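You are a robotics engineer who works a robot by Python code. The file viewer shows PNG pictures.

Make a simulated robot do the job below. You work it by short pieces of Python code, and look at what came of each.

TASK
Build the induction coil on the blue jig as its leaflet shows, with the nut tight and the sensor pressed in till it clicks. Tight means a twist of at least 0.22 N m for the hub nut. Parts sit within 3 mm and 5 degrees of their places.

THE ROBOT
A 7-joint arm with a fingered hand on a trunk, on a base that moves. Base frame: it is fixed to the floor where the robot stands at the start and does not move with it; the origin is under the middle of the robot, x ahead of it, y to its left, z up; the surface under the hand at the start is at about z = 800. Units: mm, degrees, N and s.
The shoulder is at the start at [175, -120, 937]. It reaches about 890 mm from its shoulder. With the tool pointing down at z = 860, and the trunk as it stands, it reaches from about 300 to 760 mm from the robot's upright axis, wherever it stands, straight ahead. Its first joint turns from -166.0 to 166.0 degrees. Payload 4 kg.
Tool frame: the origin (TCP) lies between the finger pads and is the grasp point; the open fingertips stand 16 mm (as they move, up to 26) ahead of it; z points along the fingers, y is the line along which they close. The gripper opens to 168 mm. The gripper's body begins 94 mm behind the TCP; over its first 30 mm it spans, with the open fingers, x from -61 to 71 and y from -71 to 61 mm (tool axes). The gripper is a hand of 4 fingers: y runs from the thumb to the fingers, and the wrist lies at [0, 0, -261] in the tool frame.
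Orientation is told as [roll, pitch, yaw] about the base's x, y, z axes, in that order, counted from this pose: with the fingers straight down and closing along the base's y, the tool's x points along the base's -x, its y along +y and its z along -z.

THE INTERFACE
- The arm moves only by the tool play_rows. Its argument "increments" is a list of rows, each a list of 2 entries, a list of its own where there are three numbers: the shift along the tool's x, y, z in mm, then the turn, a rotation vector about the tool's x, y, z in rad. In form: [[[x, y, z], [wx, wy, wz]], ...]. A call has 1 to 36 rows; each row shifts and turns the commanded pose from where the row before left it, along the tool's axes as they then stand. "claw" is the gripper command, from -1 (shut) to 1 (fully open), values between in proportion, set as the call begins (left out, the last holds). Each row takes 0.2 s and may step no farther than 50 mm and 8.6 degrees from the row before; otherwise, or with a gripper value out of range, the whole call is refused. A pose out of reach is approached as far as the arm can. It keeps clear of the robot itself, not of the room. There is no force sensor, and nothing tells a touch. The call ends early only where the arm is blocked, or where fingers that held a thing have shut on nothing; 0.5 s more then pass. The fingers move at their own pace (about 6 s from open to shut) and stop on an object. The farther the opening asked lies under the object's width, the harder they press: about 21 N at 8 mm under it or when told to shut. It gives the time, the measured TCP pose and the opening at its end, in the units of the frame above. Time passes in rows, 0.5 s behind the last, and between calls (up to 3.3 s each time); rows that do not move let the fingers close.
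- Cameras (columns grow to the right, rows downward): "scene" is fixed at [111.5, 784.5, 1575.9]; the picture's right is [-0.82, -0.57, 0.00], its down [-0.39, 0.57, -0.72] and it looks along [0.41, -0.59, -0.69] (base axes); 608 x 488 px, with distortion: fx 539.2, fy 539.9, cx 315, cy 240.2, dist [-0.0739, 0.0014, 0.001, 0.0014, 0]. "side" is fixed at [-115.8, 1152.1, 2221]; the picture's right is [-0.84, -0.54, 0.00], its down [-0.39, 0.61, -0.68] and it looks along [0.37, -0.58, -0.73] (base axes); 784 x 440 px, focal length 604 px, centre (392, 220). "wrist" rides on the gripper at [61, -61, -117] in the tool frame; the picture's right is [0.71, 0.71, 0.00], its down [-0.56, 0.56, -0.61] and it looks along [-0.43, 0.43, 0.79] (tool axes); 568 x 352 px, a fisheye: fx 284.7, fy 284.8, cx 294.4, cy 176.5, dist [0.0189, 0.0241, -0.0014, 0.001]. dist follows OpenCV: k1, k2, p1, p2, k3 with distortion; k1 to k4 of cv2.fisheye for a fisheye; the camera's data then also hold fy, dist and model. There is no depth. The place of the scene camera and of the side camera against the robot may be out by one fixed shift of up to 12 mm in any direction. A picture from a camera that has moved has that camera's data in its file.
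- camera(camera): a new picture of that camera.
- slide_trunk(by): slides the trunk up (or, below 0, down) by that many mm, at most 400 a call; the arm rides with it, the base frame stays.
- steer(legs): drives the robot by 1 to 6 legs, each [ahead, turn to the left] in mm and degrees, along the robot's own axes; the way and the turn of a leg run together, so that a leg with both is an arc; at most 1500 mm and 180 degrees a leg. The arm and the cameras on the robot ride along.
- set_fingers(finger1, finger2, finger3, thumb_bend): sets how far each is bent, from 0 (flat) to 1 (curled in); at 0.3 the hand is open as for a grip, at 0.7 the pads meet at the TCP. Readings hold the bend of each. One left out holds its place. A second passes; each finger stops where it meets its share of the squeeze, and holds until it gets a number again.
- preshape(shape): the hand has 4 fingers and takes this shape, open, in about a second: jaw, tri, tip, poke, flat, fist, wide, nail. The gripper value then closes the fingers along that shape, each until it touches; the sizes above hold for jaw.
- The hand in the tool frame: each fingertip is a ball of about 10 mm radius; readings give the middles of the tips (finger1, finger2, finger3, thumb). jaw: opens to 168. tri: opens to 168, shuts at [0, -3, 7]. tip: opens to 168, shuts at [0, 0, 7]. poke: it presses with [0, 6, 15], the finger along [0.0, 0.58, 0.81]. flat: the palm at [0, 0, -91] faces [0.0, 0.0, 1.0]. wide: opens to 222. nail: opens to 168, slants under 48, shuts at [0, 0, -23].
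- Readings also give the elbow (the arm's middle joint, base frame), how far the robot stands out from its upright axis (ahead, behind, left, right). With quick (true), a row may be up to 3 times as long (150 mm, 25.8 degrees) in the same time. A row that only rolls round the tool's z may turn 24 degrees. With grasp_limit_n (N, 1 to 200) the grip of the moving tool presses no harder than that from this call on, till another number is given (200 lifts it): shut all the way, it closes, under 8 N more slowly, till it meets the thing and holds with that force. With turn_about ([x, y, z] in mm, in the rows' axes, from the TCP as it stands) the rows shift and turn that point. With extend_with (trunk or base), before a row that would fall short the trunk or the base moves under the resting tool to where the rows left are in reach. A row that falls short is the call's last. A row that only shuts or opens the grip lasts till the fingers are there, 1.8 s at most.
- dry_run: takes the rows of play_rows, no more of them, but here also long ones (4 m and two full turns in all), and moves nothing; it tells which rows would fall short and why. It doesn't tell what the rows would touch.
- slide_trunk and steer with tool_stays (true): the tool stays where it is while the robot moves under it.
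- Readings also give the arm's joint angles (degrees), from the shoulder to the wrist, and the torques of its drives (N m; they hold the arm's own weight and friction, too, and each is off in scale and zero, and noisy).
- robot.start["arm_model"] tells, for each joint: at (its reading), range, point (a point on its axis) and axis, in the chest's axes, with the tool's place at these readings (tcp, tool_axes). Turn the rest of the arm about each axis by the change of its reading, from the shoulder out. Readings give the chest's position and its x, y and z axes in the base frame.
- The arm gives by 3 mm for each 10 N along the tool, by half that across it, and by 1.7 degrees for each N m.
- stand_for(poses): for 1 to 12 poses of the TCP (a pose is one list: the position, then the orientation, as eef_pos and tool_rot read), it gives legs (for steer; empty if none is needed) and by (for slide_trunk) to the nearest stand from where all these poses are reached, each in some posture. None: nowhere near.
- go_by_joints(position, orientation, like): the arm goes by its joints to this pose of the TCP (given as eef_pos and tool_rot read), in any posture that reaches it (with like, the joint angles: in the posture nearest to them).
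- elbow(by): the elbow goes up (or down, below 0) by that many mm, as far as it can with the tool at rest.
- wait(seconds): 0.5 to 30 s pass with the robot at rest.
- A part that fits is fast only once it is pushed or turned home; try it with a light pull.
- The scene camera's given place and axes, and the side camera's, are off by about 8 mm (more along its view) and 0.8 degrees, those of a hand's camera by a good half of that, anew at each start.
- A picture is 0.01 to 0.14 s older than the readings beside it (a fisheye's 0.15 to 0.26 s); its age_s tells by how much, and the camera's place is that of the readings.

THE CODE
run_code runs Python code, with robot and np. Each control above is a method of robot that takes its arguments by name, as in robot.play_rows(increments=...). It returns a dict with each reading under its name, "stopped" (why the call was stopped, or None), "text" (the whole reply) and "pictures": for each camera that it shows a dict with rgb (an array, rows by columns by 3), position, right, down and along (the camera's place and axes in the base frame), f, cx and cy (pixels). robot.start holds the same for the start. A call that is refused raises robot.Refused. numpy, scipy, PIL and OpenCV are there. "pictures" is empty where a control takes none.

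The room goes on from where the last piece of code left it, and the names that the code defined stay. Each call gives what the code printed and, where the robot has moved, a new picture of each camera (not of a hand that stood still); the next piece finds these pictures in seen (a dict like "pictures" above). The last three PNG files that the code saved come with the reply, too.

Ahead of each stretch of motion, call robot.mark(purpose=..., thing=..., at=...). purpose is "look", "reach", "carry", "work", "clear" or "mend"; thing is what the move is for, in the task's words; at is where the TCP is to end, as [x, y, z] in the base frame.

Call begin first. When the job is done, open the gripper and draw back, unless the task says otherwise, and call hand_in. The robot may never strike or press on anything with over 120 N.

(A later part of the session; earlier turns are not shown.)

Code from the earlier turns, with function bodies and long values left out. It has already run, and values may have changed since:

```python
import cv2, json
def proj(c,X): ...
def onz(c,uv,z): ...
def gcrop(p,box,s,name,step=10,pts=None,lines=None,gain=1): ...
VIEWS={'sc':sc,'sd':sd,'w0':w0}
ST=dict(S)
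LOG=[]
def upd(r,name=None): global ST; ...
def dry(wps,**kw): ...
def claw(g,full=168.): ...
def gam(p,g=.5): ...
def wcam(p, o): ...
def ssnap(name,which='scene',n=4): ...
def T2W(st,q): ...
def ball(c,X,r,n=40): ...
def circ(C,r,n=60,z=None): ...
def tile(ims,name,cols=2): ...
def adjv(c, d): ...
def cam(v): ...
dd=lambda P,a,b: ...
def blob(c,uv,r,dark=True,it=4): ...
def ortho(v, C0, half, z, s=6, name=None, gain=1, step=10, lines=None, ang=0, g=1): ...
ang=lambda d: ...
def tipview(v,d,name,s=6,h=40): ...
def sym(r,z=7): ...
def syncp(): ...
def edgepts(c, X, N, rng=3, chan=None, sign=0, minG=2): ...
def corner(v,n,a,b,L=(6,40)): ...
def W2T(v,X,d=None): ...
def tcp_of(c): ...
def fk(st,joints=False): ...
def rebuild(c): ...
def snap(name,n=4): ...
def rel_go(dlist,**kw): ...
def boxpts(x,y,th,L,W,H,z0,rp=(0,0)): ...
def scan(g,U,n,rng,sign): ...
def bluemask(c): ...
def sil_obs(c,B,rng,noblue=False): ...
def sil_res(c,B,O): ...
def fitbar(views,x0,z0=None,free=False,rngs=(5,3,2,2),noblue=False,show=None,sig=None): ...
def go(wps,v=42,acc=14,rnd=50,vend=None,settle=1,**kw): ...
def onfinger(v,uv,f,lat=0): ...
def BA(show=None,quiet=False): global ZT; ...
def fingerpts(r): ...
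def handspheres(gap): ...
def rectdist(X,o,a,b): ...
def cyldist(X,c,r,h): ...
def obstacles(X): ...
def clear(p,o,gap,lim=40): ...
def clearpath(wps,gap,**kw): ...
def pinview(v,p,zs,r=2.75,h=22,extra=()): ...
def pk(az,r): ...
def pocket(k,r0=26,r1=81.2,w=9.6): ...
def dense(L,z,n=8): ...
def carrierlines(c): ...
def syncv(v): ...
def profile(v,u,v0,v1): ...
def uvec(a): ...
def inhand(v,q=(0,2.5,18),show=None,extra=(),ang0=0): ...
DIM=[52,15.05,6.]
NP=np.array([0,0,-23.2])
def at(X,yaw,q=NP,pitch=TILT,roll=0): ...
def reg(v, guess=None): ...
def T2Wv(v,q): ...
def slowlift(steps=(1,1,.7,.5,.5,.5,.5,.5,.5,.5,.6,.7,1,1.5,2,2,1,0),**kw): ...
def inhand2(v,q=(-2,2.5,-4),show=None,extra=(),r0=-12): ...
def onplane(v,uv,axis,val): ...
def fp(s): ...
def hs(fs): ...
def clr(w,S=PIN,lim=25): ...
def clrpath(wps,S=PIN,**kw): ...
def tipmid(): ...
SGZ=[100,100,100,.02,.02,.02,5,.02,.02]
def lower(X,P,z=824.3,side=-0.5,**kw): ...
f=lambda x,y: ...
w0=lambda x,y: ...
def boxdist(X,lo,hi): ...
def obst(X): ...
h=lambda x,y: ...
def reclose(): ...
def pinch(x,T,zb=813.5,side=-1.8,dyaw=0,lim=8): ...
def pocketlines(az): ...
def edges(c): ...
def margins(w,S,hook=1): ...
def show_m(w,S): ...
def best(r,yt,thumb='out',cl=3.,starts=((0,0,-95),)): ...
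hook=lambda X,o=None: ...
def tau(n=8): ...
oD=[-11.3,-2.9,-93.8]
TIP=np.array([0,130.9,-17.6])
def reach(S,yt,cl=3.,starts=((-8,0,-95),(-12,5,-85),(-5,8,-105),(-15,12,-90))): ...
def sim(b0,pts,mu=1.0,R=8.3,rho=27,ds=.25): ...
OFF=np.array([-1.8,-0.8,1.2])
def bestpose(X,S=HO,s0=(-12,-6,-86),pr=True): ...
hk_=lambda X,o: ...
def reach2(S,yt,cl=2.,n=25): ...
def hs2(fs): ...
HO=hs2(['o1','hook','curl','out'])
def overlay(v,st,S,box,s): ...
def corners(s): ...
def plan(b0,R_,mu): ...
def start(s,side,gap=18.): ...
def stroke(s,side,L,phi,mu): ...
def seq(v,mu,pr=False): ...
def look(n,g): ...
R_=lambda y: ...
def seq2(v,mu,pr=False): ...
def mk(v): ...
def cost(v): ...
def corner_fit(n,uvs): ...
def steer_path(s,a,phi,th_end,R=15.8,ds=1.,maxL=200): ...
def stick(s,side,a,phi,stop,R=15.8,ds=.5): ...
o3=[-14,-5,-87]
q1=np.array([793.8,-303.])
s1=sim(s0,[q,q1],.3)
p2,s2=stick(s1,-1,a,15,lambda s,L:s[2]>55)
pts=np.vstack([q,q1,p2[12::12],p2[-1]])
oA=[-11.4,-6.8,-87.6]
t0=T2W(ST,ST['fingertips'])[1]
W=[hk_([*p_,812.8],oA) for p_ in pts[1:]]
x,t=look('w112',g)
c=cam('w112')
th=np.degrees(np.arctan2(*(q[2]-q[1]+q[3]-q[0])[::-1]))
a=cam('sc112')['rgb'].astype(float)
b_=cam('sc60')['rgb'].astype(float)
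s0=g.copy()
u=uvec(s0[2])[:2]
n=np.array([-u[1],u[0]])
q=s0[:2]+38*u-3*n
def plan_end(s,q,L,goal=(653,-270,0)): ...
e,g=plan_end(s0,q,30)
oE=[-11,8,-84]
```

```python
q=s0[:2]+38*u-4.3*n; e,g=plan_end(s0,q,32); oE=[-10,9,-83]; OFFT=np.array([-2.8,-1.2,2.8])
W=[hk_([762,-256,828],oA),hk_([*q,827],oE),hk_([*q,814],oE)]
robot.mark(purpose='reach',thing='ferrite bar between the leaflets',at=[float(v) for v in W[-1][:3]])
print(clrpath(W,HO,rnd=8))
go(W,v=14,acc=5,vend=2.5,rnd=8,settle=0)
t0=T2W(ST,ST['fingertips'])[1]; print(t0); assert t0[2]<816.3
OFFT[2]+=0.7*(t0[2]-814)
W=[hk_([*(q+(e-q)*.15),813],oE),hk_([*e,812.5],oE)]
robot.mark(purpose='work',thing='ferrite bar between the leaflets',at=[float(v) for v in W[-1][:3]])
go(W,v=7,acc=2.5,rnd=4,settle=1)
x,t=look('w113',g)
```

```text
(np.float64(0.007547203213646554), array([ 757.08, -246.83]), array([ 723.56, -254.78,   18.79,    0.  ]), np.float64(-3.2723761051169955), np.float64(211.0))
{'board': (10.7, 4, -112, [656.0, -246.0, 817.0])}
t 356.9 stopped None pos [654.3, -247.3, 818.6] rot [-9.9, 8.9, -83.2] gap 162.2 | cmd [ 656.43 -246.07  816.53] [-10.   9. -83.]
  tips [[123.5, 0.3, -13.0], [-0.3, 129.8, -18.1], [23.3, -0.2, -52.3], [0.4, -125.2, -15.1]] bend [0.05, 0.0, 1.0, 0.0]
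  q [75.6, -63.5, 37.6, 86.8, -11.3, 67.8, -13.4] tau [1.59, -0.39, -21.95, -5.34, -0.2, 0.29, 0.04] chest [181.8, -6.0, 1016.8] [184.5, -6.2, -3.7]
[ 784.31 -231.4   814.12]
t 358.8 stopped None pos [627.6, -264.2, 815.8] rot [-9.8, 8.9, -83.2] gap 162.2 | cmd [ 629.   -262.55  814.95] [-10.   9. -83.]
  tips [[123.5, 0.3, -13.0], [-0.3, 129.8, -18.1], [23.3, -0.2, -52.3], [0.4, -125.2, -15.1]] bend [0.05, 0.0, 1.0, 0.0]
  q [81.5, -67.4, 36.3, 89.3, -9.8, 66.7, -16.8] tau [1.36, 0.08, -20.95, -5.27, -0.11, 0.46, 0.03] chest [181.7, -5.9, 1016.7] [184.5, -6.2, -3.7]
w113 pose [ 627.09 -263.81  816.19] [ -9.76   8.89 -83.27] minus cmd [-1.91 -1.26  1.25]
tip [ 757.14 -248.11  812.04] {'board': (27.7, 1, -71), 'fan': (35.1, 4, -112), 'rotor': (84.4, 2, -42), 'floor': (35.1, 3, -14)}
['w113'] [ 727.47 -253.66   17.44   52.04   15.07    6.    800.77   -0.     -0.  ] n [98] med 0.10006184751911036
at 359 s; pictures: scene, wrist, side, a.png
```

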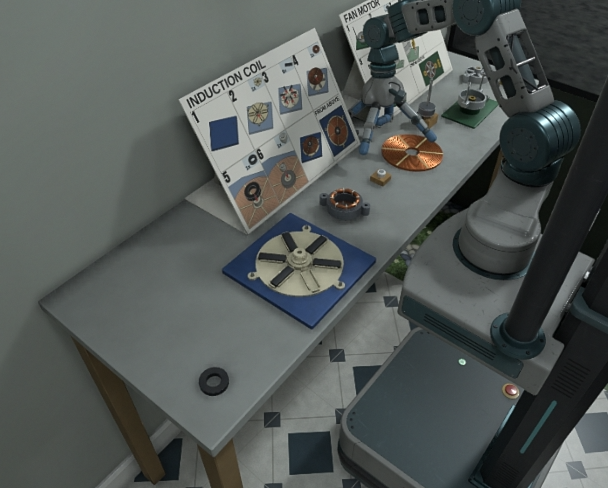

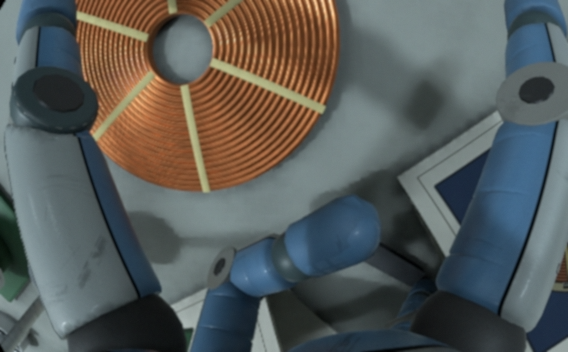

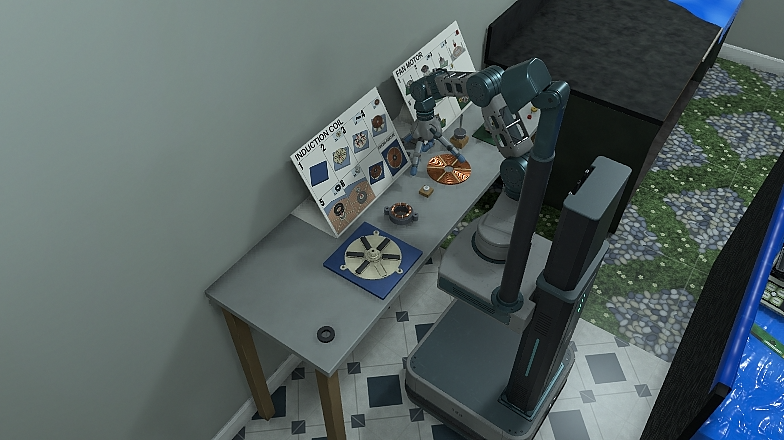

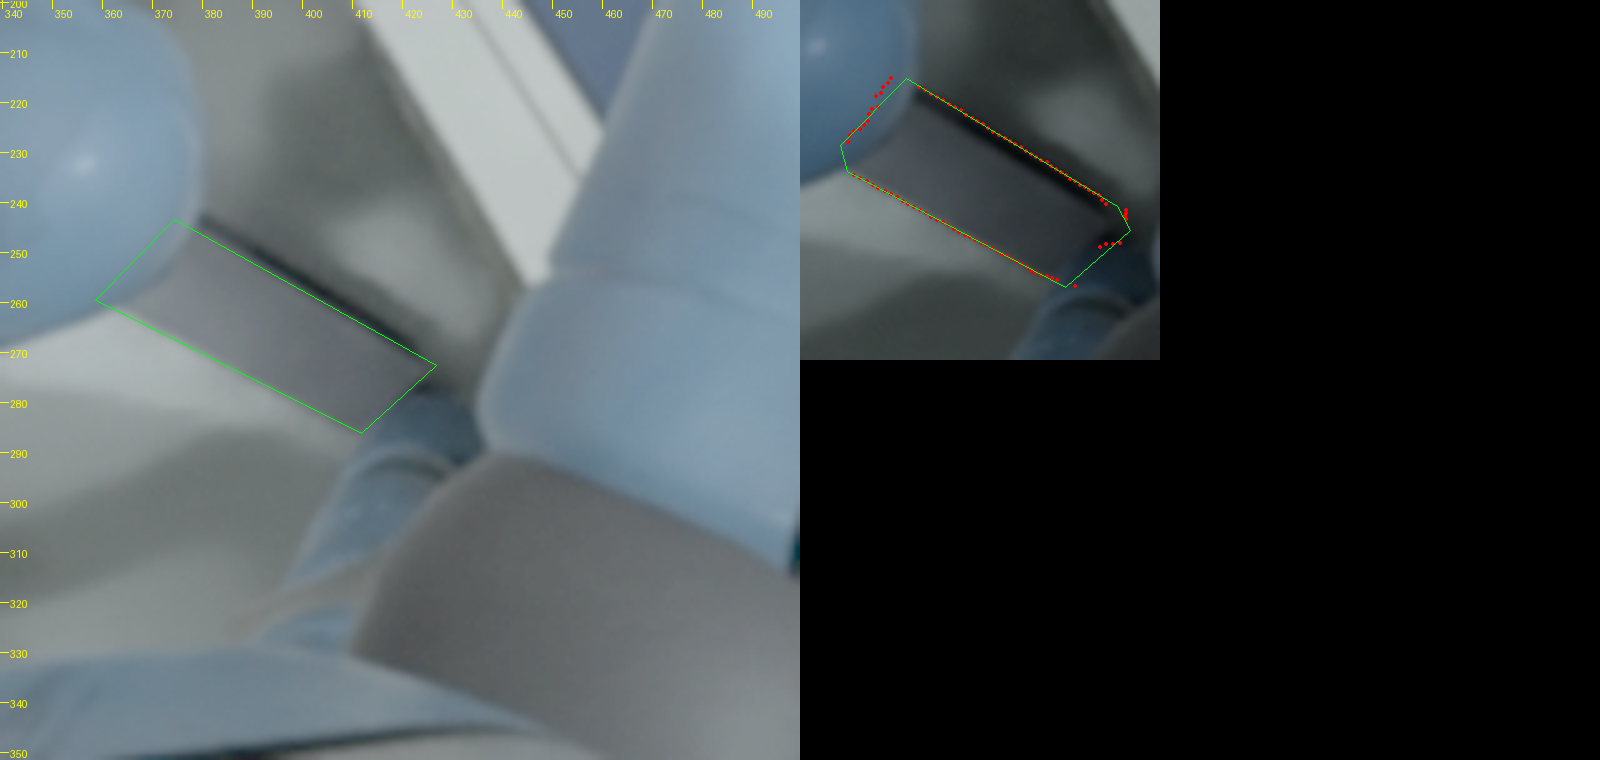

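```python
def fixalong(x,t):
    u=uvec(x[2])[:2]; return np.r_[x[:2]+u*((t[:2]-x[:2])@u-34.3),x[2]]
s=fixalong(x,t); print(s)
robot.mark(purpose='work',thing='ferrite bar between the leaflets',at=[560.,-282.,815.])
e,g=plan_end(s,t[:2],36); rel_go([[*(e-t[:2]),0.3,0]],v=8,acc=3,settle=1)
x,t=look('w114',g); s=fixalong(x,t); print(s)
assert abs(s[2]-g[2])<9
e,g=plan_end(s,t[:2],(s[0]-655.5)*1.01); rel_go([[*(e-t[:2]),0,0]],v=8,acc=3,settle=1)
x,t=look('w115',g); s=fixalong(x,t); print(s); ssnap('sc115'); x2=fitbar(['sc115'],s,noblue=True,rngs=(2,1.5)); print(clr(at([*s[:2],812],s[2],pitch=8,roll=-1)))
```

```text
[ 723.34 -254.96   17.44]
(np.float64(0.005687334854927736), array([ 723.1 , -259.83]), array([ 688.86, -263.06,    9.46,    0.  ]), np.float64(-2.4457398144000404), np.float64(199.0))
t 360.5 stopped None pos [593.9, -276.1, 816.9] rot [-9.8, 8.9, -83.2] gap 162.2 | cmd [ 594.96 -274.28  815.25] [-10.   9. -83.]
  tips [[123.5, 0.3, -13.0], [-0.3, 129.8, -18.1], [23.3, -0.2, -52.3], [0.4, -125.2, -15.1]] bend [0.05, 0.0, 1.0, 0.0]
  q [86.0, -70.0, 32.9, 94.9, -8.0, 64.7, -20.5] tau [1.32, 0.47, -19.57, -5.68, -0.12, 0.56, -0.01] chest [181.7, -5.9, 1016.7] [184.5, -6.2, -3.7]
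w114 pose [ 593.48 -274.99  817.44] [ -9.77   8.83 -83.24] minus cmd [-1.49 -0.71  2.19]
tip [ 723.51 -259.21  813.24] {'board': (33.7, 1, -48), 'fan': (39.0, 1, -62), 'rotor': (69.1, 2, -70), 'floor': (35.3, 2, -42)}
['w114'] [ 691.54 -264.24   13.35   51.98   15.19    6.    800.77   -0.      0.  ] n [88] med 0.08564795337234221
[ 689.56 -264.71   13.35]
(np.float64(0.0005377584786716385), array([ 691.84, -272.65]), array([ 657.54, -272.68,    1.29,    0.  ]), np.float64(-0.7456046297929231), np.float64(203.0))
t 362.3 stopped None pos [561.7, -288.3, 816.2] rot [-9.8, 8.8, -83.2] gap 162.2 | cmd [ 563.3  -287.72  815.25] [-10.   9. -83.]
  tips [[123.5, 0.3, -13.0], [-0.4, 130.2, -18.9], [23.3, -0.2, -52.3], [0.4, -125.2, -15.1]] bend [0.05, 0.0, 1.0, 0.0]
  q [90.1, -71.6, 30.2, 99.6, -6.3, 63.0, -24.4] tau [1.49, -0.15, -19.25, -5.29, -0.18, 0.54, 0.03] chest [181.7, -6.0, 1016.7] [184.5, -6.2, -3.7]
w115 pose [ 561.13 -287.63  816.55] [ -9.81   8.79 -83.3 ] minus cmd [-2.17  0.09  1.3 ]
tip [ 691.73 -272.14  812.98] {'board': (41.3, 1, -23), 'fan': (34.6, 1, -41), 'rotor': (53.5, 2, -70), 'floor': (34.5, 2, -42)}
['w115'] [ 657.02 -272.07    3.7    51.98   15.16    6.    800.77    0.      0.  ] n [99] med 0.10209798825346844
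[ 657.35 -272.05    3.7 ]
['sc115'] [ 657.12 -271.79    3.42   52.     15.07    6.    800.77   -0.      0.  ] n [24] med 0.10015521275967332
{'board': (6.7, 1, -34), 'fanboard': (-0.3, 3, -51)}
at 362 s; pictures: scene, wrist, side, a.png
```

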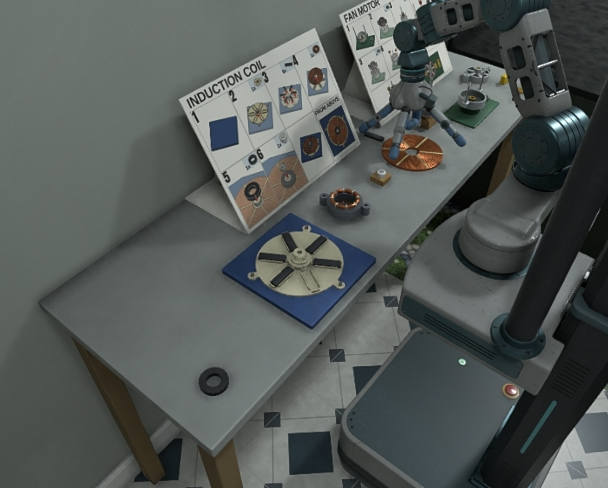

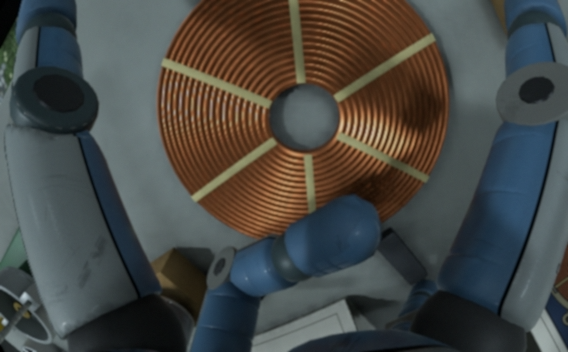

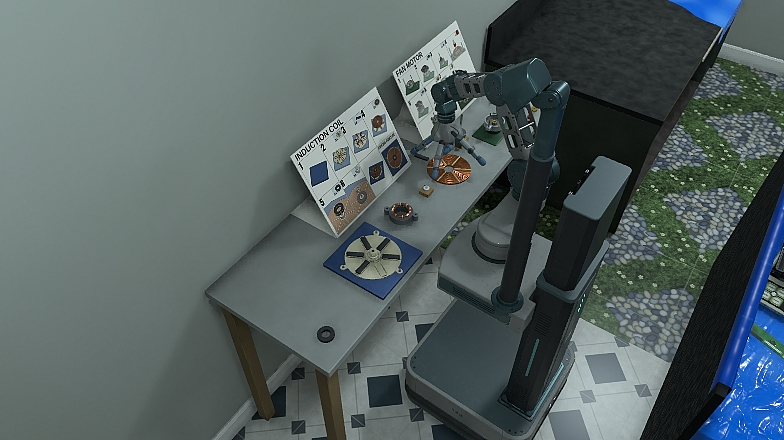

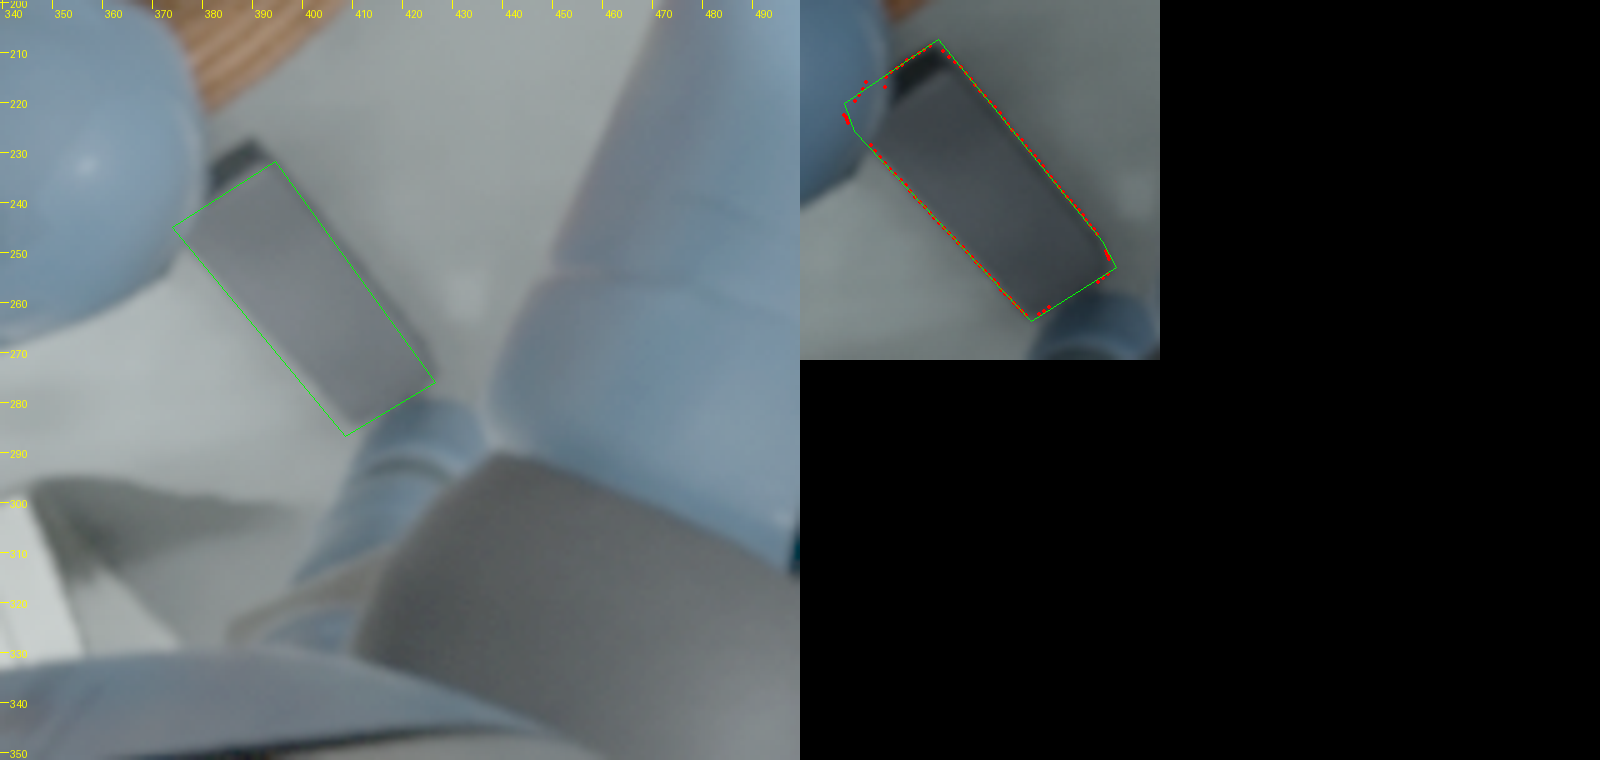

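```python
import inspect
print(TIP,oD,OFFT,DIM,SGZ)
for xx in (657,654,651,649):
  for th in (3.5,0,-4):
    for p in (6,8):
      print(xx,th,p,clr(at([xx,-272,812],th,pitch=p,roll=-1)))
```

```text
[  0.  130.9 -17.6] [-11.3, -2.9, -93.8] [-2.8  -1.2   2.89] [52, 15.05, 6.0] [100, 100, 100, 0.02, 0.02, 0.02, 5, 0.02, 0.02]
657 3.5 6 {'board': (7.1, 1, -34), 'fanboard': (1.2, 3, -51)}
657 3.5 8 {'board': (6.8, 1, -34), 'fanboard': (0.3, 3, -51)}
657 0 6 {'board': (5.0, 1, -38), 'fanboard': (4.0, 3, -38)}
657 0 8 {'board': (4.6, 1, -38), 'fanboard': (3.5, 3, -38)}
657 -4 6 {'board': (2.0, 1, -38), 'fanboard': (6.7, 3, -34)}
657 -4 8 {'board': (1.5, 1, -38), 'fanboard': (6.4, 3, -34)}
654 3.5 6 {'board': (9.6, 1, -34), 'fanboard': (3.8, 3, -51)}
654 3.5 8 {'board': (9.3, 1, -34), 'fanboard': (2.8, 3, -51)}
654 0 6 {'board': (7.5, 1, -34), 'fanboard': (6.6, 3, -38)}
654 0 8 {'board': (7.2, 1, -34), 'fanboard': (6.1, 3, -38)}
654 -4 6 {'board': (4.6, 1, -38), 'fanboard': (9.0, 3, -34)}
654 -4 8 {'board': (4.1, 1, -38), 'fanboard': (8.7, 3, -34)}
651 3.5 6 {'board': (12.0, 1, -34), 'fanboard': (6.4, 3, -51)}
651 3.5 8 {'board': (11.7, 1, -34), 'fanboard': (5.4, 3, -51)}
651 0 6 {'board': (9.9, 1, -34), 'fanboard': (9.1, 3, -34)}
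651 0 8 {'board': (9.6, 1, -34), 'fanboard': (8.7, 3, -38)}
651 -4 6 {'board': (7.2, 1, -38), 'fanboard': (11.4, 3, -34)}
651 -4 8 {'board': (6.7, 1, -38), 'fanboard': (11.1, 3, -34)}
649 3.5 6 {'board': (13.7, 1, -34), 'fanboard': (8.1, 3, -51)}
649 3.5 8 {'board': (13.4, 1, -34), 'fanboard': (7.2, 3, -51)}
649 0 6 {'board': (11.6, 1, -34), 'fanboard': (10.7, 3, -34)}
649 0 8 {'board': (11.3, 1, -34), 'fanboard': (10.4, 3, -34)}
649 -4 6 {'board': (8.9, 1, -38), 'fanboard': (13.1, 3, -34)}
649 -4 8 {'board': (8.4, 1, -38), 'fanboard': (12.7, 3, -34)}
at 362 s; pictures: none, as the robot has not moved
```

```python
robot.mark(purpose='work',thing='ferrite bar',at=[557.0,-288.1,815.3])
r=rel_go([[-6.3,-0.4,0,0]],v=2.5,acc=1.5,settle=1)
x,t=look('w116',[651,-272.3,3.5])
```

```text
t 363.4 stopped None pos [554.7, -289.0, 817.9] rot [-9.8, 8.8, -83.2] gap 162.2 | cmd [ 557.   -288.12  815.25] [-10.   9. -83.]
  tips [[123.5, 0.3, -13.0], [-0.4, 130.2, -18.9], [23.3, -0.2, -52.3], [0.4, -125.2, -15.1]] bend [0.05, 0.0, 1.0, 0.0]
  q [90.7, -72.0, 29.5, 100.6, -6.1, 62.6, -24.9] tau [1.74, 0.15, -19.28, -5.08, -0.15, 0.46, 0.02] chest [181.7, -5.9, 1016.7] [184.5, -6.2, -3.7]
w116 pose [ 555.35 -288.2   817.69] [ -9.76   8.79 -83.25] minus cmd [-1.64 -0.08  2.44]
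tip [ 685.94 -272.6   814.22] {'board': (40.6, 1, -17), 'fan': (35.4, 1, -41), 'rotor': (53.6, 2, -98), 'floor': (35.6, 2, -42)}
['w116'] [ 652.94 -272.56    2.74   51.98   15.28    6.    800.77    0.      0.  ] n [94] med 0.1017776849940756
at 364 s; pictures: scene, wrist, side, a.png
```

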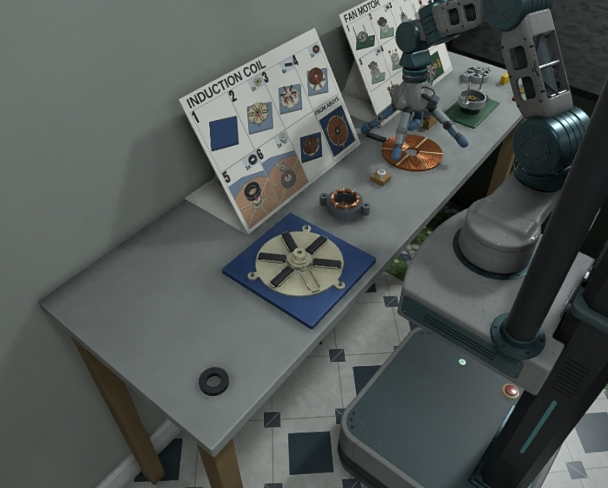

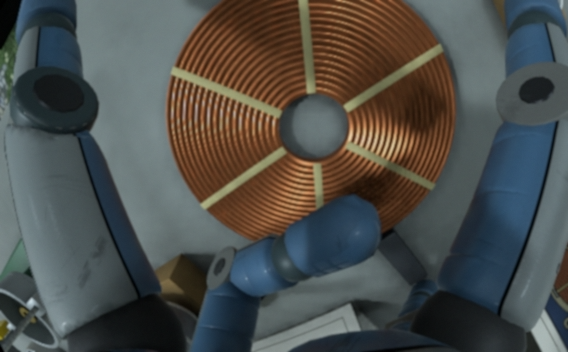

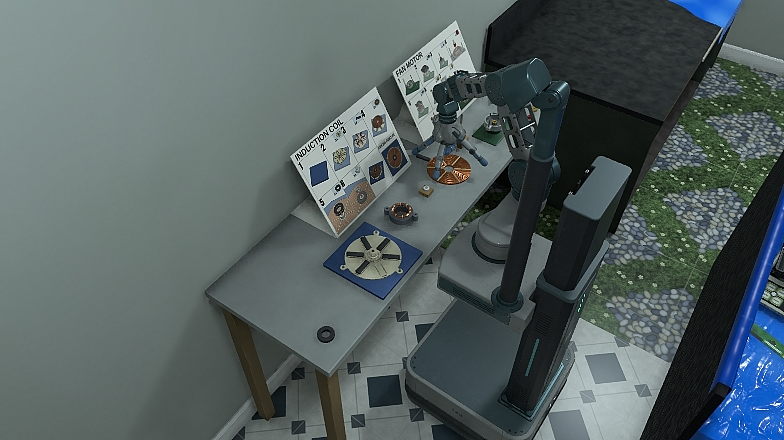

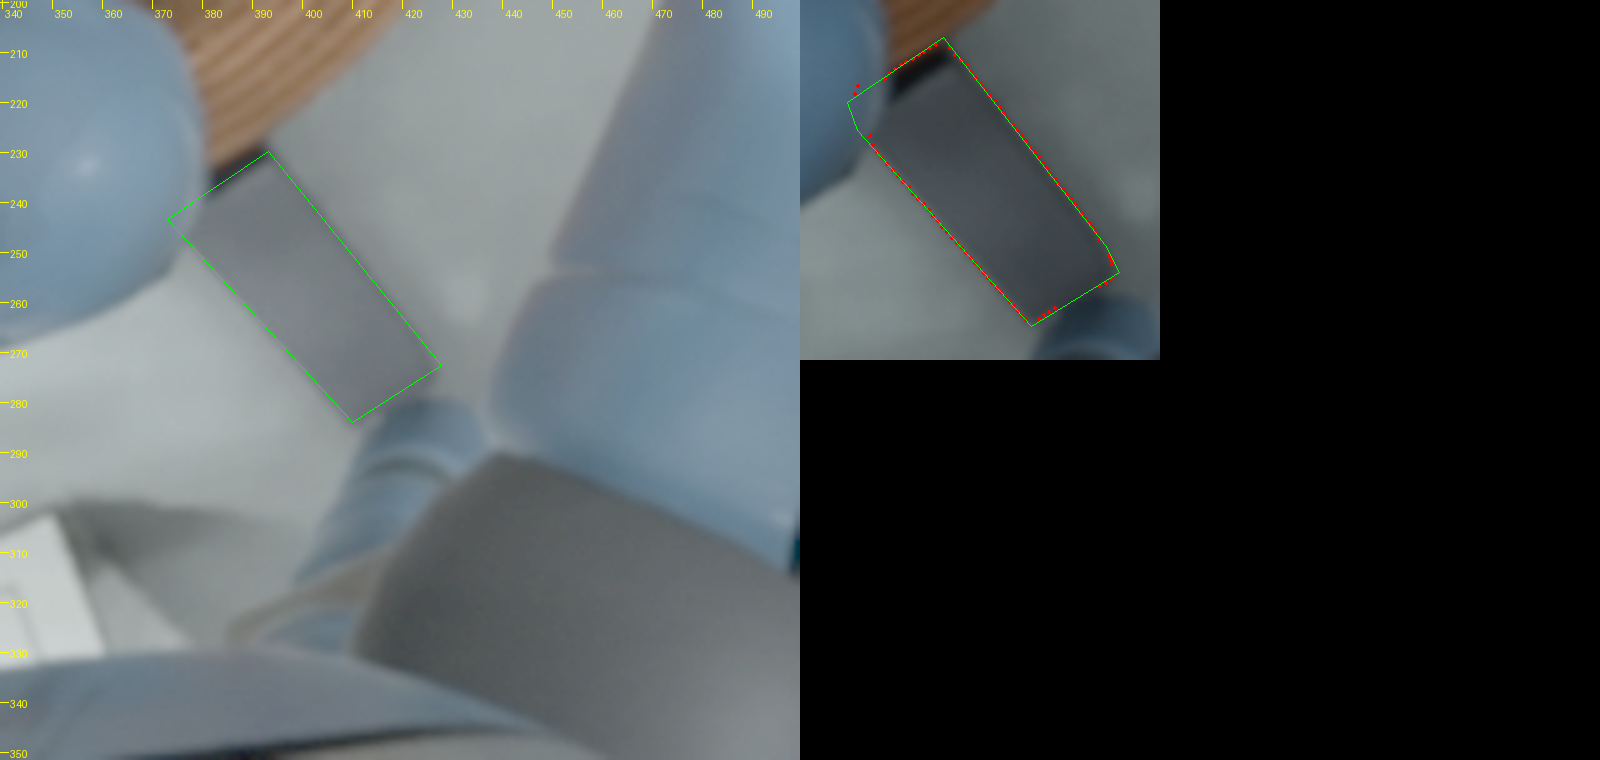

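```python
B6=np.array([652.9,-272.6,2.7])
ALL=hs2(['out']*4)
w1=[557.5,-287.5,846,-9,9,-82]
w2=[556,-262,885,-3,5,-30]; w3=[560,-262,885,-1,7,1]
print(clrpath([w1],HO)); print(clrpath([w1,w2,w3],ALL)); dry([w1,w2,w3])
print(clr(w3,ALL))
for L in LOG:
    if L['shape']=='nail': print(L['time_s'],L['finger_gap'],L['fingertips'],L['bend'])
```

```text
{}
{'rotor': (-24.7, 2, -14, [557.0, -287.0, 842.0]), 'board': (8.8, 1, -14, [557.0, -280.0, 857.0]), 'fanboard': (23.9, 2, -14, [557.0, -262.0, 885.0])}
16 every row is in reach
fingertips at the last pose, as now bent (base frame): [[437.0, -264.0, 914.0], [559.0, -132.0, 903.0], [542.0, -262.0, 941.0], [562.0, -388.0, 903.0]]
{'rotor': (19.0, 3, -14)}
21.5 166.7 [[115.2, 0.0, -5.9], [0.4, 91.9, 6.8], [-116.0, -0.1, -6.3], [-0.2, -91.6, 6.9]] [0.13, 0.31, 0.12, 0.3]
26.5 26.7 [[124.2, -0.2, -12.4], [-0.2, 23.6, -23.2], [-124.6, 0.1, -11.7], [-0.2, -23.6, -24.6]] [0.05, 0.71, 0.05, 0.47]
78.1 168.1 [[124.4, -0.1, -13.4], [-0.1, 88.1, 9.2], [-118.2, -0.4, -7.9], [0.0, -91.4, 7.4]] [0.04, 0.33, 0.1, 0.3]
80.9 25.5 [[123.2, -1.0, -13.6], [0.1, 21.7, -23.9], [-124.5, 0.0, -13.4], [0.2, -20.4, -22.6]] [0.06, 0.72, 0.04, 0.48]
88.6 28.9 [[124.2, -0.3, -12.9], [0.0, 24.1, -22.9], [-120.2, -0.3, -9.1], [0.3, -24.3, -23.1]] [0.05, 0.71, 0.08, 0.46]
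89.5 63.5 [[124.2, -0.3, -12.9], [-0.2, 41.8, -2.9], [-124.3, 0.0, -13.2], [0.0, -41.7, -3.8]] [0.05, 0.56, 0.04, 0.45]
101.4 23.9 [[122.0, 0.6, -11.6], [-0.2, 18.9, -25.1], [-122.5, -0.4, -11.9], [0.5, -21.5, -23.4]] [0.05, 0.73, 0.07, 0.48]
138.6 22.5 [[125.5, 0.1, -13.5], [-0.2, 19.8, -22.9], [-123.5, -0.4, -13.1], [0.6, -21.1, -23.4]] [0.04, 0.72, 0.06, 0.49]
152.0 21.8 [[123.5, 0.0, -13.1], [0.5, 19.7, -23.1], [-107.8, 0.7, 0.2], [0.5, -21.5, -23.2]] [0.05, 0.72, 0.19, 0.49]
178.9 33.4 [[123.8, 0.4, -12.6], [-0.2, 26.2, -23.5], [-118.5, 0.1, -8.1], [0.5, -27.3, -23.2]] [0.04, 0.69, 0.1, 0.45]
205.4 33.0 [[124.1, 0.1, -12.8], [0.0, 26.1, -23.7], [-120.4, -0.6, -9.9], [0.3, -27.8, -23.2]] [0.05, 0.69, 0.08, 0.45]
222.4 21.3 [[123.8, -0.2, -12.9], [0.1, 20.5, -22.0], [-121.8, 0.1, -10.6], [-0.8, -20.4, -23.7]] [0.05, 0.73, 0.06, 0.5]
240.3 12.5 [[123.6, 0.4, -13.5], [-0.6, 16.3, -23.6], [-121.7, 0.3, -10.9], [0.1, -16.0, -22.8]] [0.05, 0.75, 0.06, 0.53]
270.4 12.5 [[123.4, 0.4, -13.4], [-0.3, 16.7, -23.5], [-124.3, -0.4, -11.6], [0.2, -15.9, -22.1]] [0.04, 0.75, 0.05, 0.53]
at 364 s; pictures: scene, wrist, side
```

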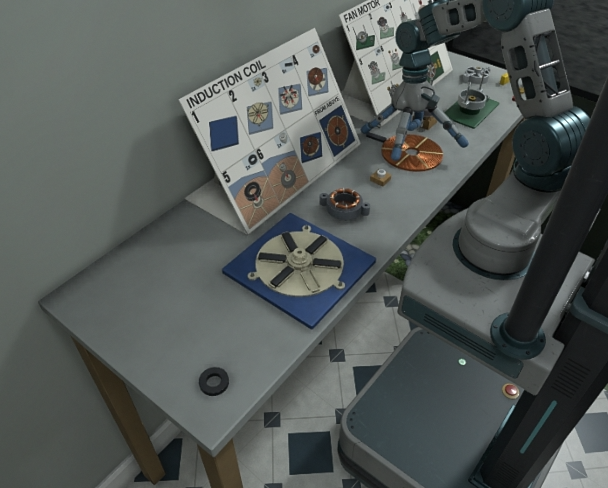

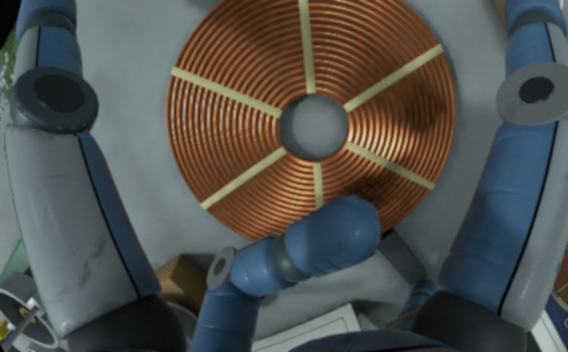

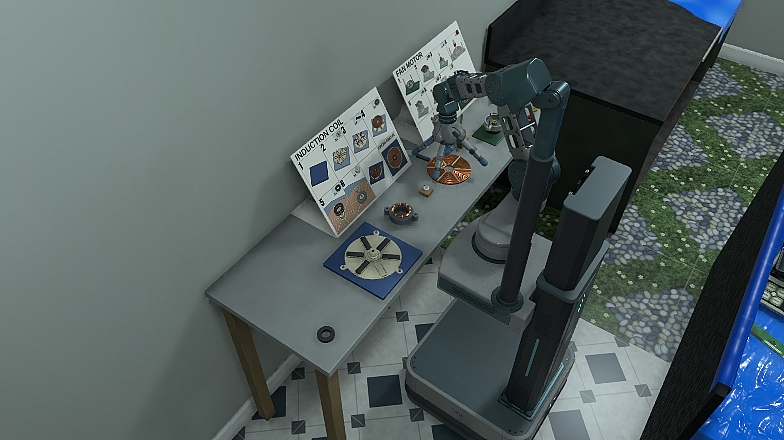

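```python
for L in LOG:
    if 236<L['time_s']<303: print(L['time_s'],L['shape'],L['finger_gap'],L['eef_pos'],L['tool_rot'],L['fingertips'],L['bend'])
w1=[557.5,-287.5,848,-9,9,-82]; w2=[548,-255,885,-4,6,-48]; w3=[560,-258,885,-1,7,1]
print(clrpath([w1,w2],HO,rnd=15))
for t in np.linspace(0,1,6): print(clr(np.array(w2)*(1-t)+np.array(w3)*t,ALL))
```

```text
237.8 fingers 111.5 [473.5, -391.0, 808.8] [-1.9, 7.9, -101.4] [[125.3, -0.2, -14.8], [0.2, 14.1, -13.4], [24.1, -0.3, -52.2], [0.0, -10.2, -10.8]] [0.0, 0.73, 1.0, 0.61]
239.2 fingers 111.5 [471.5, -364.6, 846.6] [-0.7, 8.1, -101.3] [[125.3, -0.2, -14.8], [0.2, 14.1, -13.4], [24.1, -0.3, -52.2], [0.0, -10.2, -10.8]] [0.0, 0.73, 1.0, 0.61]
240.3 nail 12.5 [471.7, -365.0, 846.2] [-0.7, 8.2, -101.3] [[123.6, 0.4, -13.5], [-0.6, 16.3, -23.6], [-121.7, 0.3, -10.9], [0.1, -16.0, -22.8]] [0.05, 0.75, 0.06, 0.53]
241.6 fingers 112.3 [471.7, -365.0, 846.2] [-0.7, 8.2, -101.3] [[125.5, 0.1, -14.8], [-0.6, 16.3, -23.6], [-88.1, 0.2, 9.7], [0.1, -16.0, -22.8]] [0.0, 0.75, 0.32, 0.53]
244.4 fingers 112.3 [471.7, -365.0, 846.2] [-0.7, 8.2, -101.3] [[125.5, 0.1, -14.8], [-0.6, 16.3, -23.6], [12.2, 0.6, -7.5], [0.1, -16.0, -22.8]] [0.0, 0.75, 0.8, 0.53]
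246.9 fingers 112.3 [476.3, -392.4, 797.9] [-0.7, 8.2, -101.3] [[125.5, 0.1, -14.8], [0.6, 17.2, -23.1], [22.9, -0.5, -26.6], [0.1, -16.0, -22.8]] [0.0, 0.74, 0.89, 0.53]
248.1 fingers 112.3 [476.2, -392.5, 797.9] [-0.7, 8.2, -101.3] [[125.5, 0.1, -14.8], [-0.4, 16.3, -23.0], [24.3, -0.2, -41.6], [0.1, -16.0, -22.8]] [0.0, 0.74, 0.95, 0.53]
249.4 fingers 112.3 [474.5, -392.0, 788.8] [-0.7, 8.1, -101.2] [[125.5, 0.1, -14.8], [-0.4, 16.3, -23.0], [24.0, 0.0, -48.0], [0.1, -16.0, -22.8]] [0.0, 0.75, 0.98, 0.53]
250.5 fingers 111.8 [473.2, -392.6, 793.0] [-0.7, 8.1, -101.5] [[125.5, 0.1, -14.8], [0.2, 16.4, -19.0], [23.4, -0.8, -51.9], [-0.1, -10.7, -17.9]] [0.0, 0.74, 1.0, 0.58]
253.2 fingers 111.7 [474.9, -393.5, 802.3] [-0.7, 8.2, -101.4] [[125.5, 0.1, -14.8], [-0.1, 11.8, -18.8], [23.4, -0.8, -51.9], [-0.1, -11.1, -17.8]] [0.0, 0.75, 1.0, 0.59]
254.2 fingers 111.7 [474.9, -393.4, 802.2] [-0.7, 8.2, -101.4] [[125.5, 0.1, -14.8], [-0.1, 11.8, -18.8], [23.4, -0.8, -51.9], [-0.1, -11.1, -17.8]] [0.0, 0.75, 1.0, 0.59]
261.7 fingers 111.7 [546.7, 262.7, 824.5] [-3.1, 6.0, -91.5] [[125.5, 0.1, -14.8], [-0.1, 11.8, -18.8], [23.4, -0.8, -51.9], [-0.1, -11.1, -17.8]] [0.0, 0.75, 1.0, 0.59]
262.7 fingers 111.7 [545.8, 262.5, 820.5] [-3.1, 6.1, -91.5] [[125.5, 0.1, -14.8], [-0.1, 11.8, -18.8], [23.4, -0.8, -51.9], [-0.1, -11.1, -17.8]] [0.0, 0.75, 1.0, 0.59]
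263.4 fingers 111.7 [545.0, 261.9, 819.7] [-3.0, 6.1, -91.5] [[125.5, 0.1, -14.8], [-0.1, 11.8, -18.8], [23.4, -0.8, -51.9], [-0.1, -11.1, -17.8]] [0.0, 0.75, 1.0, 0.59]
264.7 fingers 114.8 [545.9, 261.7, 821.2] [-3.1, 6.2, -91.7] [[125.5, 0.1, -14.8], [0.4, 25.0, -13.1], [23.4, -0.8, -51.9], [0.5, -29.3, -6.8]] [0.0, 0.68, 1.0, 0.52]
266.4 fingers 123.1 [545.7, 251.2, 892.0] [0.1, 3.0, -85.2] [[125.5, 0.1, -14.8], [0.2, 32.7, -5.5], [23.4, -0.8, -51.9], [-0.4, -52.5, 3.5]] [0.0, 0.61, 1.0, 0.46]
270.4 nail 12.5 [576.8, -131.5, 897.0] [0.1, 2.8, 19.9] [[123.4, 0.4, -13.4], [-0.3, 16.7, -23.5], [-124.3, -0.4, -11.6], [0.2, -15.9, -22.1]] [0.04, 0.75, 0.05, 0.53]
271.6 fingers 115.3 [576.7, -131.3, 897.0] [0.1, 2.8, 19.8] [[129.4, -1.4, -18.1], [-0.3, 16.7, -23.5], [-91.7, -0.4, 7.9], [0.2, -15.9, -22.1]] [0.0, 0.75, 0.3, 0.53]
274.7 fingers 115.3 [624.8, -153.0, 835.2] [0.0, 3.1, 21.7] [[129.4, -1.4, -18.1], [-0.3, 16.7, -23.5], [-14.4, -0.8, 6.9], [0.2, -15.9, -22.1]] [0.0, 0.75, 0.68, 0.53]
277.4 fingers 115.3 [596.9, -143.7, 820.8] [-0.2, 2.9, 27.8] [[129.4, -1.4, -18.1], [-0.3, 16.7, -23.5], [-14.4, -0.8, 6.9], [0.2, -15.9, -22.1]] [0.0, 0.75, 0.68, 0.53]
279.7 fingers 115.3 [610.5, -115.2, 836.1] [-1.1, 5.4, 41.9] [[129.4, -1.4, -18.1], [-0.3, 16.7, -23.5], [-14.4, -0.8, 6.9], [0.2, -15.9, -22.1]] [0.0, 0.75, 0.68, 0.53]
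281.0 fingers 115.3 [610.5, -115.5, 836.0] [-1.2, 5.3, 41.8] [[129.4, -1.4, -18.1], [-0.3, 16.7, -23.5], [14.4, -0.7, -13.3], [0.2, -15.9, -22.1]] [0.0, 0.74, 0.83, 0.53]
284.0 fingers 115.3 [610.5, -115.5, 836.0] [-1.2, 5.3, 41.8] [[129.4, -1.4, -18.1], [-0.3, 16.7, -23.5], [23.4, -0.1, -50.7], [0.2, -15.9, -22.1]] [0.0, 0.74, 0.99, 0.53]
285.7 fingers 115.3 [610.0, -116.5, 800.0] [-1.2, 5.3, 41.8] [[129.4, -1.4, -18.1], [-0.3, 16.7, -23.5], [23.3, -0.2, -52.3], [0.2, -15.9, -22.1]] [0.0, 0.74, 1.0, 0.53]
287.5 fingers 116.8 [613.3, -116.6, 788.5] [-1.1, 5.3, 39.7] [[130.2, -0.3, -20.0], [-0.3, 16.7, -23.5], [23.3, -0.2, -52.3], [0.2, -15.9, -22.1]] [0.0, 0.75, 1.0, 0.53]
288.4 fingers 116.3 [614.5, -116.5, 790.8] [-1.3, 4.9, 39.4] [[130.2, -0.3, -20.0], [-0.1, 16.3, -20.0], [23.3, -0.2, -52.3], [-0.1, -12.1, -19.8]] [0.0, 0.74, 1.0, 0.57]
291.8 fingers 116.2 [611.0, -116.5, 802.8] [-1.1, 5.3, 39.6] [[130.2, -0.3, -20.0], [0.0, 14.6, -15.9], [23.3, -0.2, -52.3], [-0.1, -10.3, -15.0]] [0.0, 0.74, 1.0, 0.6]
293.5 fingers 116.2 [611.8, -115.9, 815.3] [-1.1, 5.3, 39.6] [[130.2, -0.3, -20.0], [0.0, 14.6, -15.9], [23.3, -0.2, -52.3], [-0.2, -9.2, -15.6]] [0.0, 0.74, 1.0, 0.6]
298.9 fingers 116.2 [593.3, 228.9, 827.2] [-0.7, 4.4, 27.2] [[130.2, -0.3, -20.0], [0.0, 14.6, -15.9], [23.3, -0.2, -52.3], [-0.2, -9.2, -15.6]] [0.0, 0.74, 1.0, 0.6]
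300.0 fingers 115.9 [592.6, 228.1, 820.9] [-0.7, 4.5, 27.2] [[130.2, -0.3, -20.0], [0.1, 11.4, -17.6], [23.3, -0.2, -52.3], [-0.1, -7.3, -15.7]] [0.0, 0.75, 1.0, 0.61]
301.7 fingers 112.0 [578.7, 215.4, 896.3] [-0.1, 2.9, 20.0] [[127.4, -0.3, -14.5], [0.1, 11.4, -17.6], [23.3, -0.2, -52.3], [-0.1, -7.3, -15.7]] [0.0, 0.75, 1.0, 0.61]
{'board': (8.7, 1, -17, [554.0, -276.0, 861.0])}
{}
{}
{}
{}
{}
{'rotor': (22.4, 3, -14)}
at 364 s; pictures: none, as the robot has not moved
```

```python
w1=[557.5,-288,846,-10,9,-83]; w2=[540,-258,885,-4,6,-48]; w3=[560,-260,885,-1,7,1]
print(clrpath([w1,w2],HO,rnd=15))
hov=at(np.r_[B6[:2],822]-OFF,1,NP,7,-1)
robot.mark(purpose='reach',thing='ferrite bar',at=[float(v) for v in hov[:3]])
go([w1,w2],v=36,acc=10,rnd=15,settle=0)
go([w3],v=26,acc=12,settle=2,claw=claw(13),grasp_limit_n=200)
```

```text
{'board': (10.7, 1, -17, [551.0, -277.0, 860.0])}
t 365.8 stopped None pos [539.1, -259.2, 886.5] rot [-4.1, 6.1, -48.2] gap 162.2 | cmd [ 540. -258.  885.] [ -4.   6. -48.]
  tips [[123.5, 0.3, -13.0], [0.7, 129.9, -18.2], [23.3, -0.2, -52.3], [0.4, -125.2, -15.1]] bend [0.05, 0.0, 1.0, 0.0]
  q [93.1, -82.2, 13.6, 107.8, 0.3, 65.9, -57.0] tau [1.0, 0.01, -14.87, -6.34, 0.04, 0.35, -0.01] chest [181.7, -5.8, 1016.7] [184.5, -6.2, -3.7]
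t 369.0 stopped None pos [558.2, -260.4, 886.2] rot [-1.0, 7.1, 0.9] gap 13.3 | cmd [ 560. -260.  885.] [-1.  7.  1.]
  tips [[125.2, 0.3, -12.3], [-0.6, 16.2, -24.2], [-124.3, 0.0, -13.4], [0.8, -15.5, -24.7]] bend [0.03, 0.75, 0.05, 0.53]
  q [90.6, -83.3, 15.6, 104.9, 6.0, 66.0, -107.4] tau [1.21, 0.37, -16.3, -5.88, 0.1, 0.1, 0.04] chest [182.8, -6.3, 1016.5] [184.5, -6.2, -3.7]
at 369 s; pictures: scene, wrist, side
```

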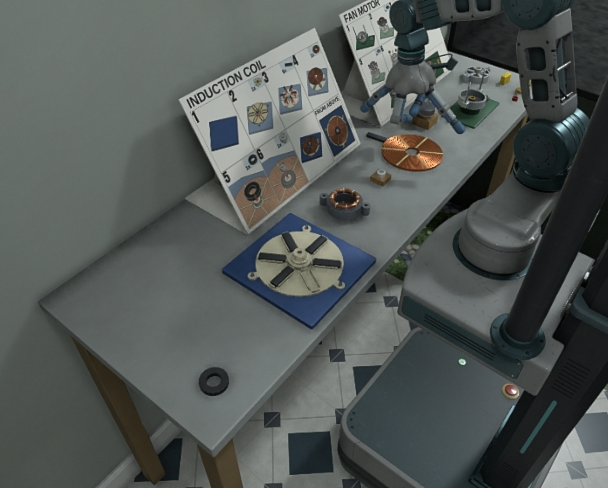

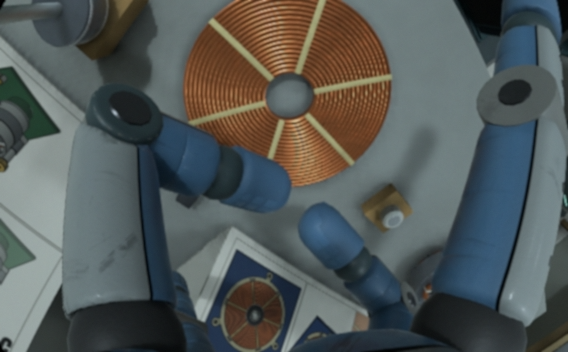

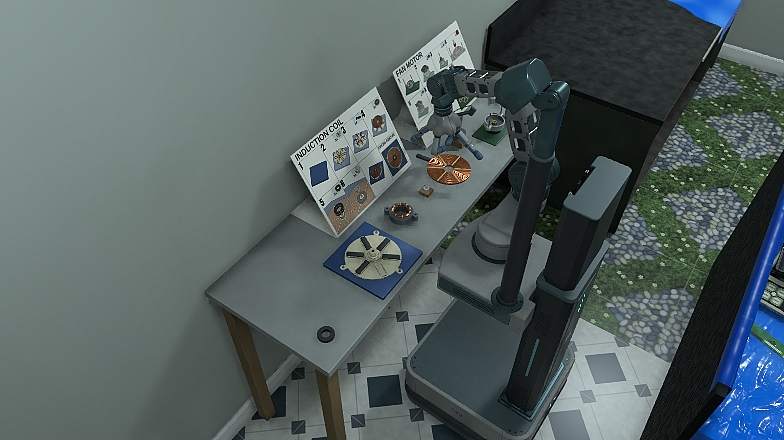

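```python
snap('w117'); ssnap('sc117')
w4=[632,-271,842,-1,7,1]
print(clr(w4,hs2(['out','nail',60,'nail'])),clr([596,-265,864,-1,7,1],hs2(['out','nail',90,'nail'])),clrpath([w4,hov]))
upd(robot.set_fingers(finger3=1.0,finger1=0.0))
go([w4],v=7,acc=2,settle=1);
```

```text
w117 pose [ 559.09 -259.86  886.08] [-0.97  7.    0.86] minus cmd [-0.91  0.14  1.08]
{} {} {'board': (11.3, 1, -34, [652.0, -272.0, 798.0]), 'fanboard': (9.4, 3, -38, [652.0, -272.0, 798.0])}
t 370.3 stopped None pos [558.1, -260.4, 886.2] rot [-1.0, 7.1, 0.8] gap 115.2 | cmd [ 560. -260.  885.] [-1.  7.  1.]
  tips [[128.9, 0.2, -18.0], [1.1, 15.9, -22.6], [-89.1, -0.1, 8.9], [0.8, -15.5, -24.7]] bend [0.0, 0.75, 0.32, 0.53]
  q [90.6, -83.3, 15.6, 104.9, 6.0, 66.0, -107.4] tau [1.09, 0.25, -16.08, -6.12, 0.06, 0.14, 0.03] chest [182.8, -6.3, 1016.5] [184.5, -6.2, -3.7]
t 374.2 stopped None pos [630.7, -272.5, 841.4] rot [-1.0, 7.1, 0.8] gap 115.2 | cmd [ 632. -271.  842.] [-1.  7.  1.]
  tips [[128.9, 0.2, -18.0], [1.1, 15.9, -22.6], [16.0, 0.5, -13.5], [0.8, -15.5, -24.7]] bend [0.0, 0.74, 0.83, 0.53]
  q [85.5, -78.1, 31.1, 91.2, 5.7, 64.2, -107.1] tau [1.4, 0.01, -20.36, -5.83, 0.1, 0.19, 0.0] chest [183.0, -5.4, 1018.3] [184.5, -6.2, -3.7]
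at 374 s; pictures: scene, wrist, side
```

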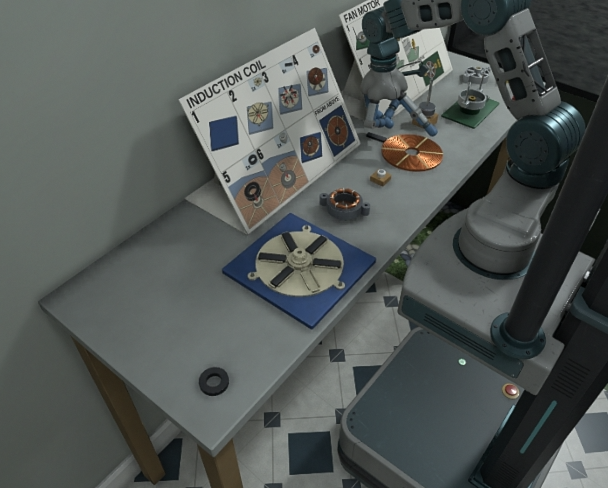

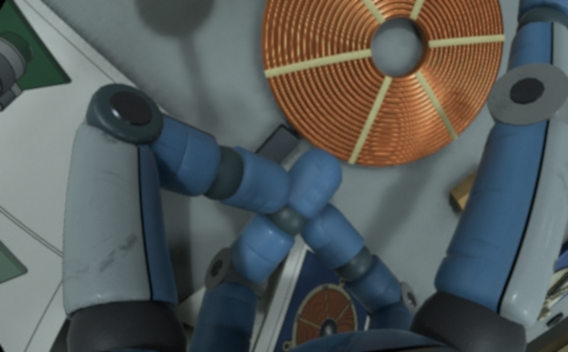

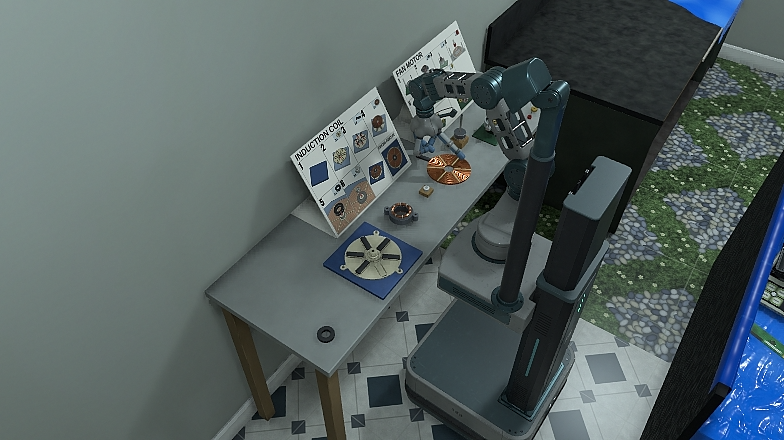

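```python
go([[646,-272,825,-1,7,1],hov],v=5,acc=2.5,rnd=15,settle=1)
snap('w118'); st=VIEWS['w118']['st']; T=T2W(st,st['fingertips']); print(T)
sh=[]; x=fitbar(['w118'],B6,noblue=True,sig=SGZ,show=sh); x0=fitbar(['w118'],B6,noblue=True,show=sh); tile(sh,'a.png')
```

```text
t 377.3 stopped None pos [650.6, -272.2, 799.0] rot [-1.0, 7.1, 0.8] gap 115.2 | cmd [ 651.88 -272.25  797.78] [-1.  7.  1.]
  tips [[128.9, 0.2, -18.0], [1.1, 15.9, -22.6], [23.9, 0.1, -51.5], [0.0, -16.4, -22.5]] bend [0.0, 0.75, 0.99, 0.53]
  q [82.6, -75.2, 38.0, 89.3, 4.8, 59.3, -106.2] tau [1.46, 0.25, -21.75, -5.97, 0.04, 0.22, 0.0] chest [183.0, -5.4, 1018.3] [184.5, -6.2, -3.7]
w118 pose [ 650.72 -272.3   798.94] [-0.97  7.05  0.86] minus cmd [-1.16 -0.05  1.17]
[[ 525.01 -273.69  832.62]
 [ 652.13 -256.    821.24]
 [ 633.31 -271.59  852.98]
 [ 653.76 -288.28  821.55]]
['w118'] [ 651.48 -272.94    2.9    52.     15.05    6.    800.64   -0.      0.  ] n [128] med 0.10164124140461067
['w118'] [ 651.43 -273.      2.88   51.94   15.06    6.    800.77   -0.      0.  ] n [128] med 0.09922033803775594
at 377 s; pictures: scene, wrist, side, a.png
```

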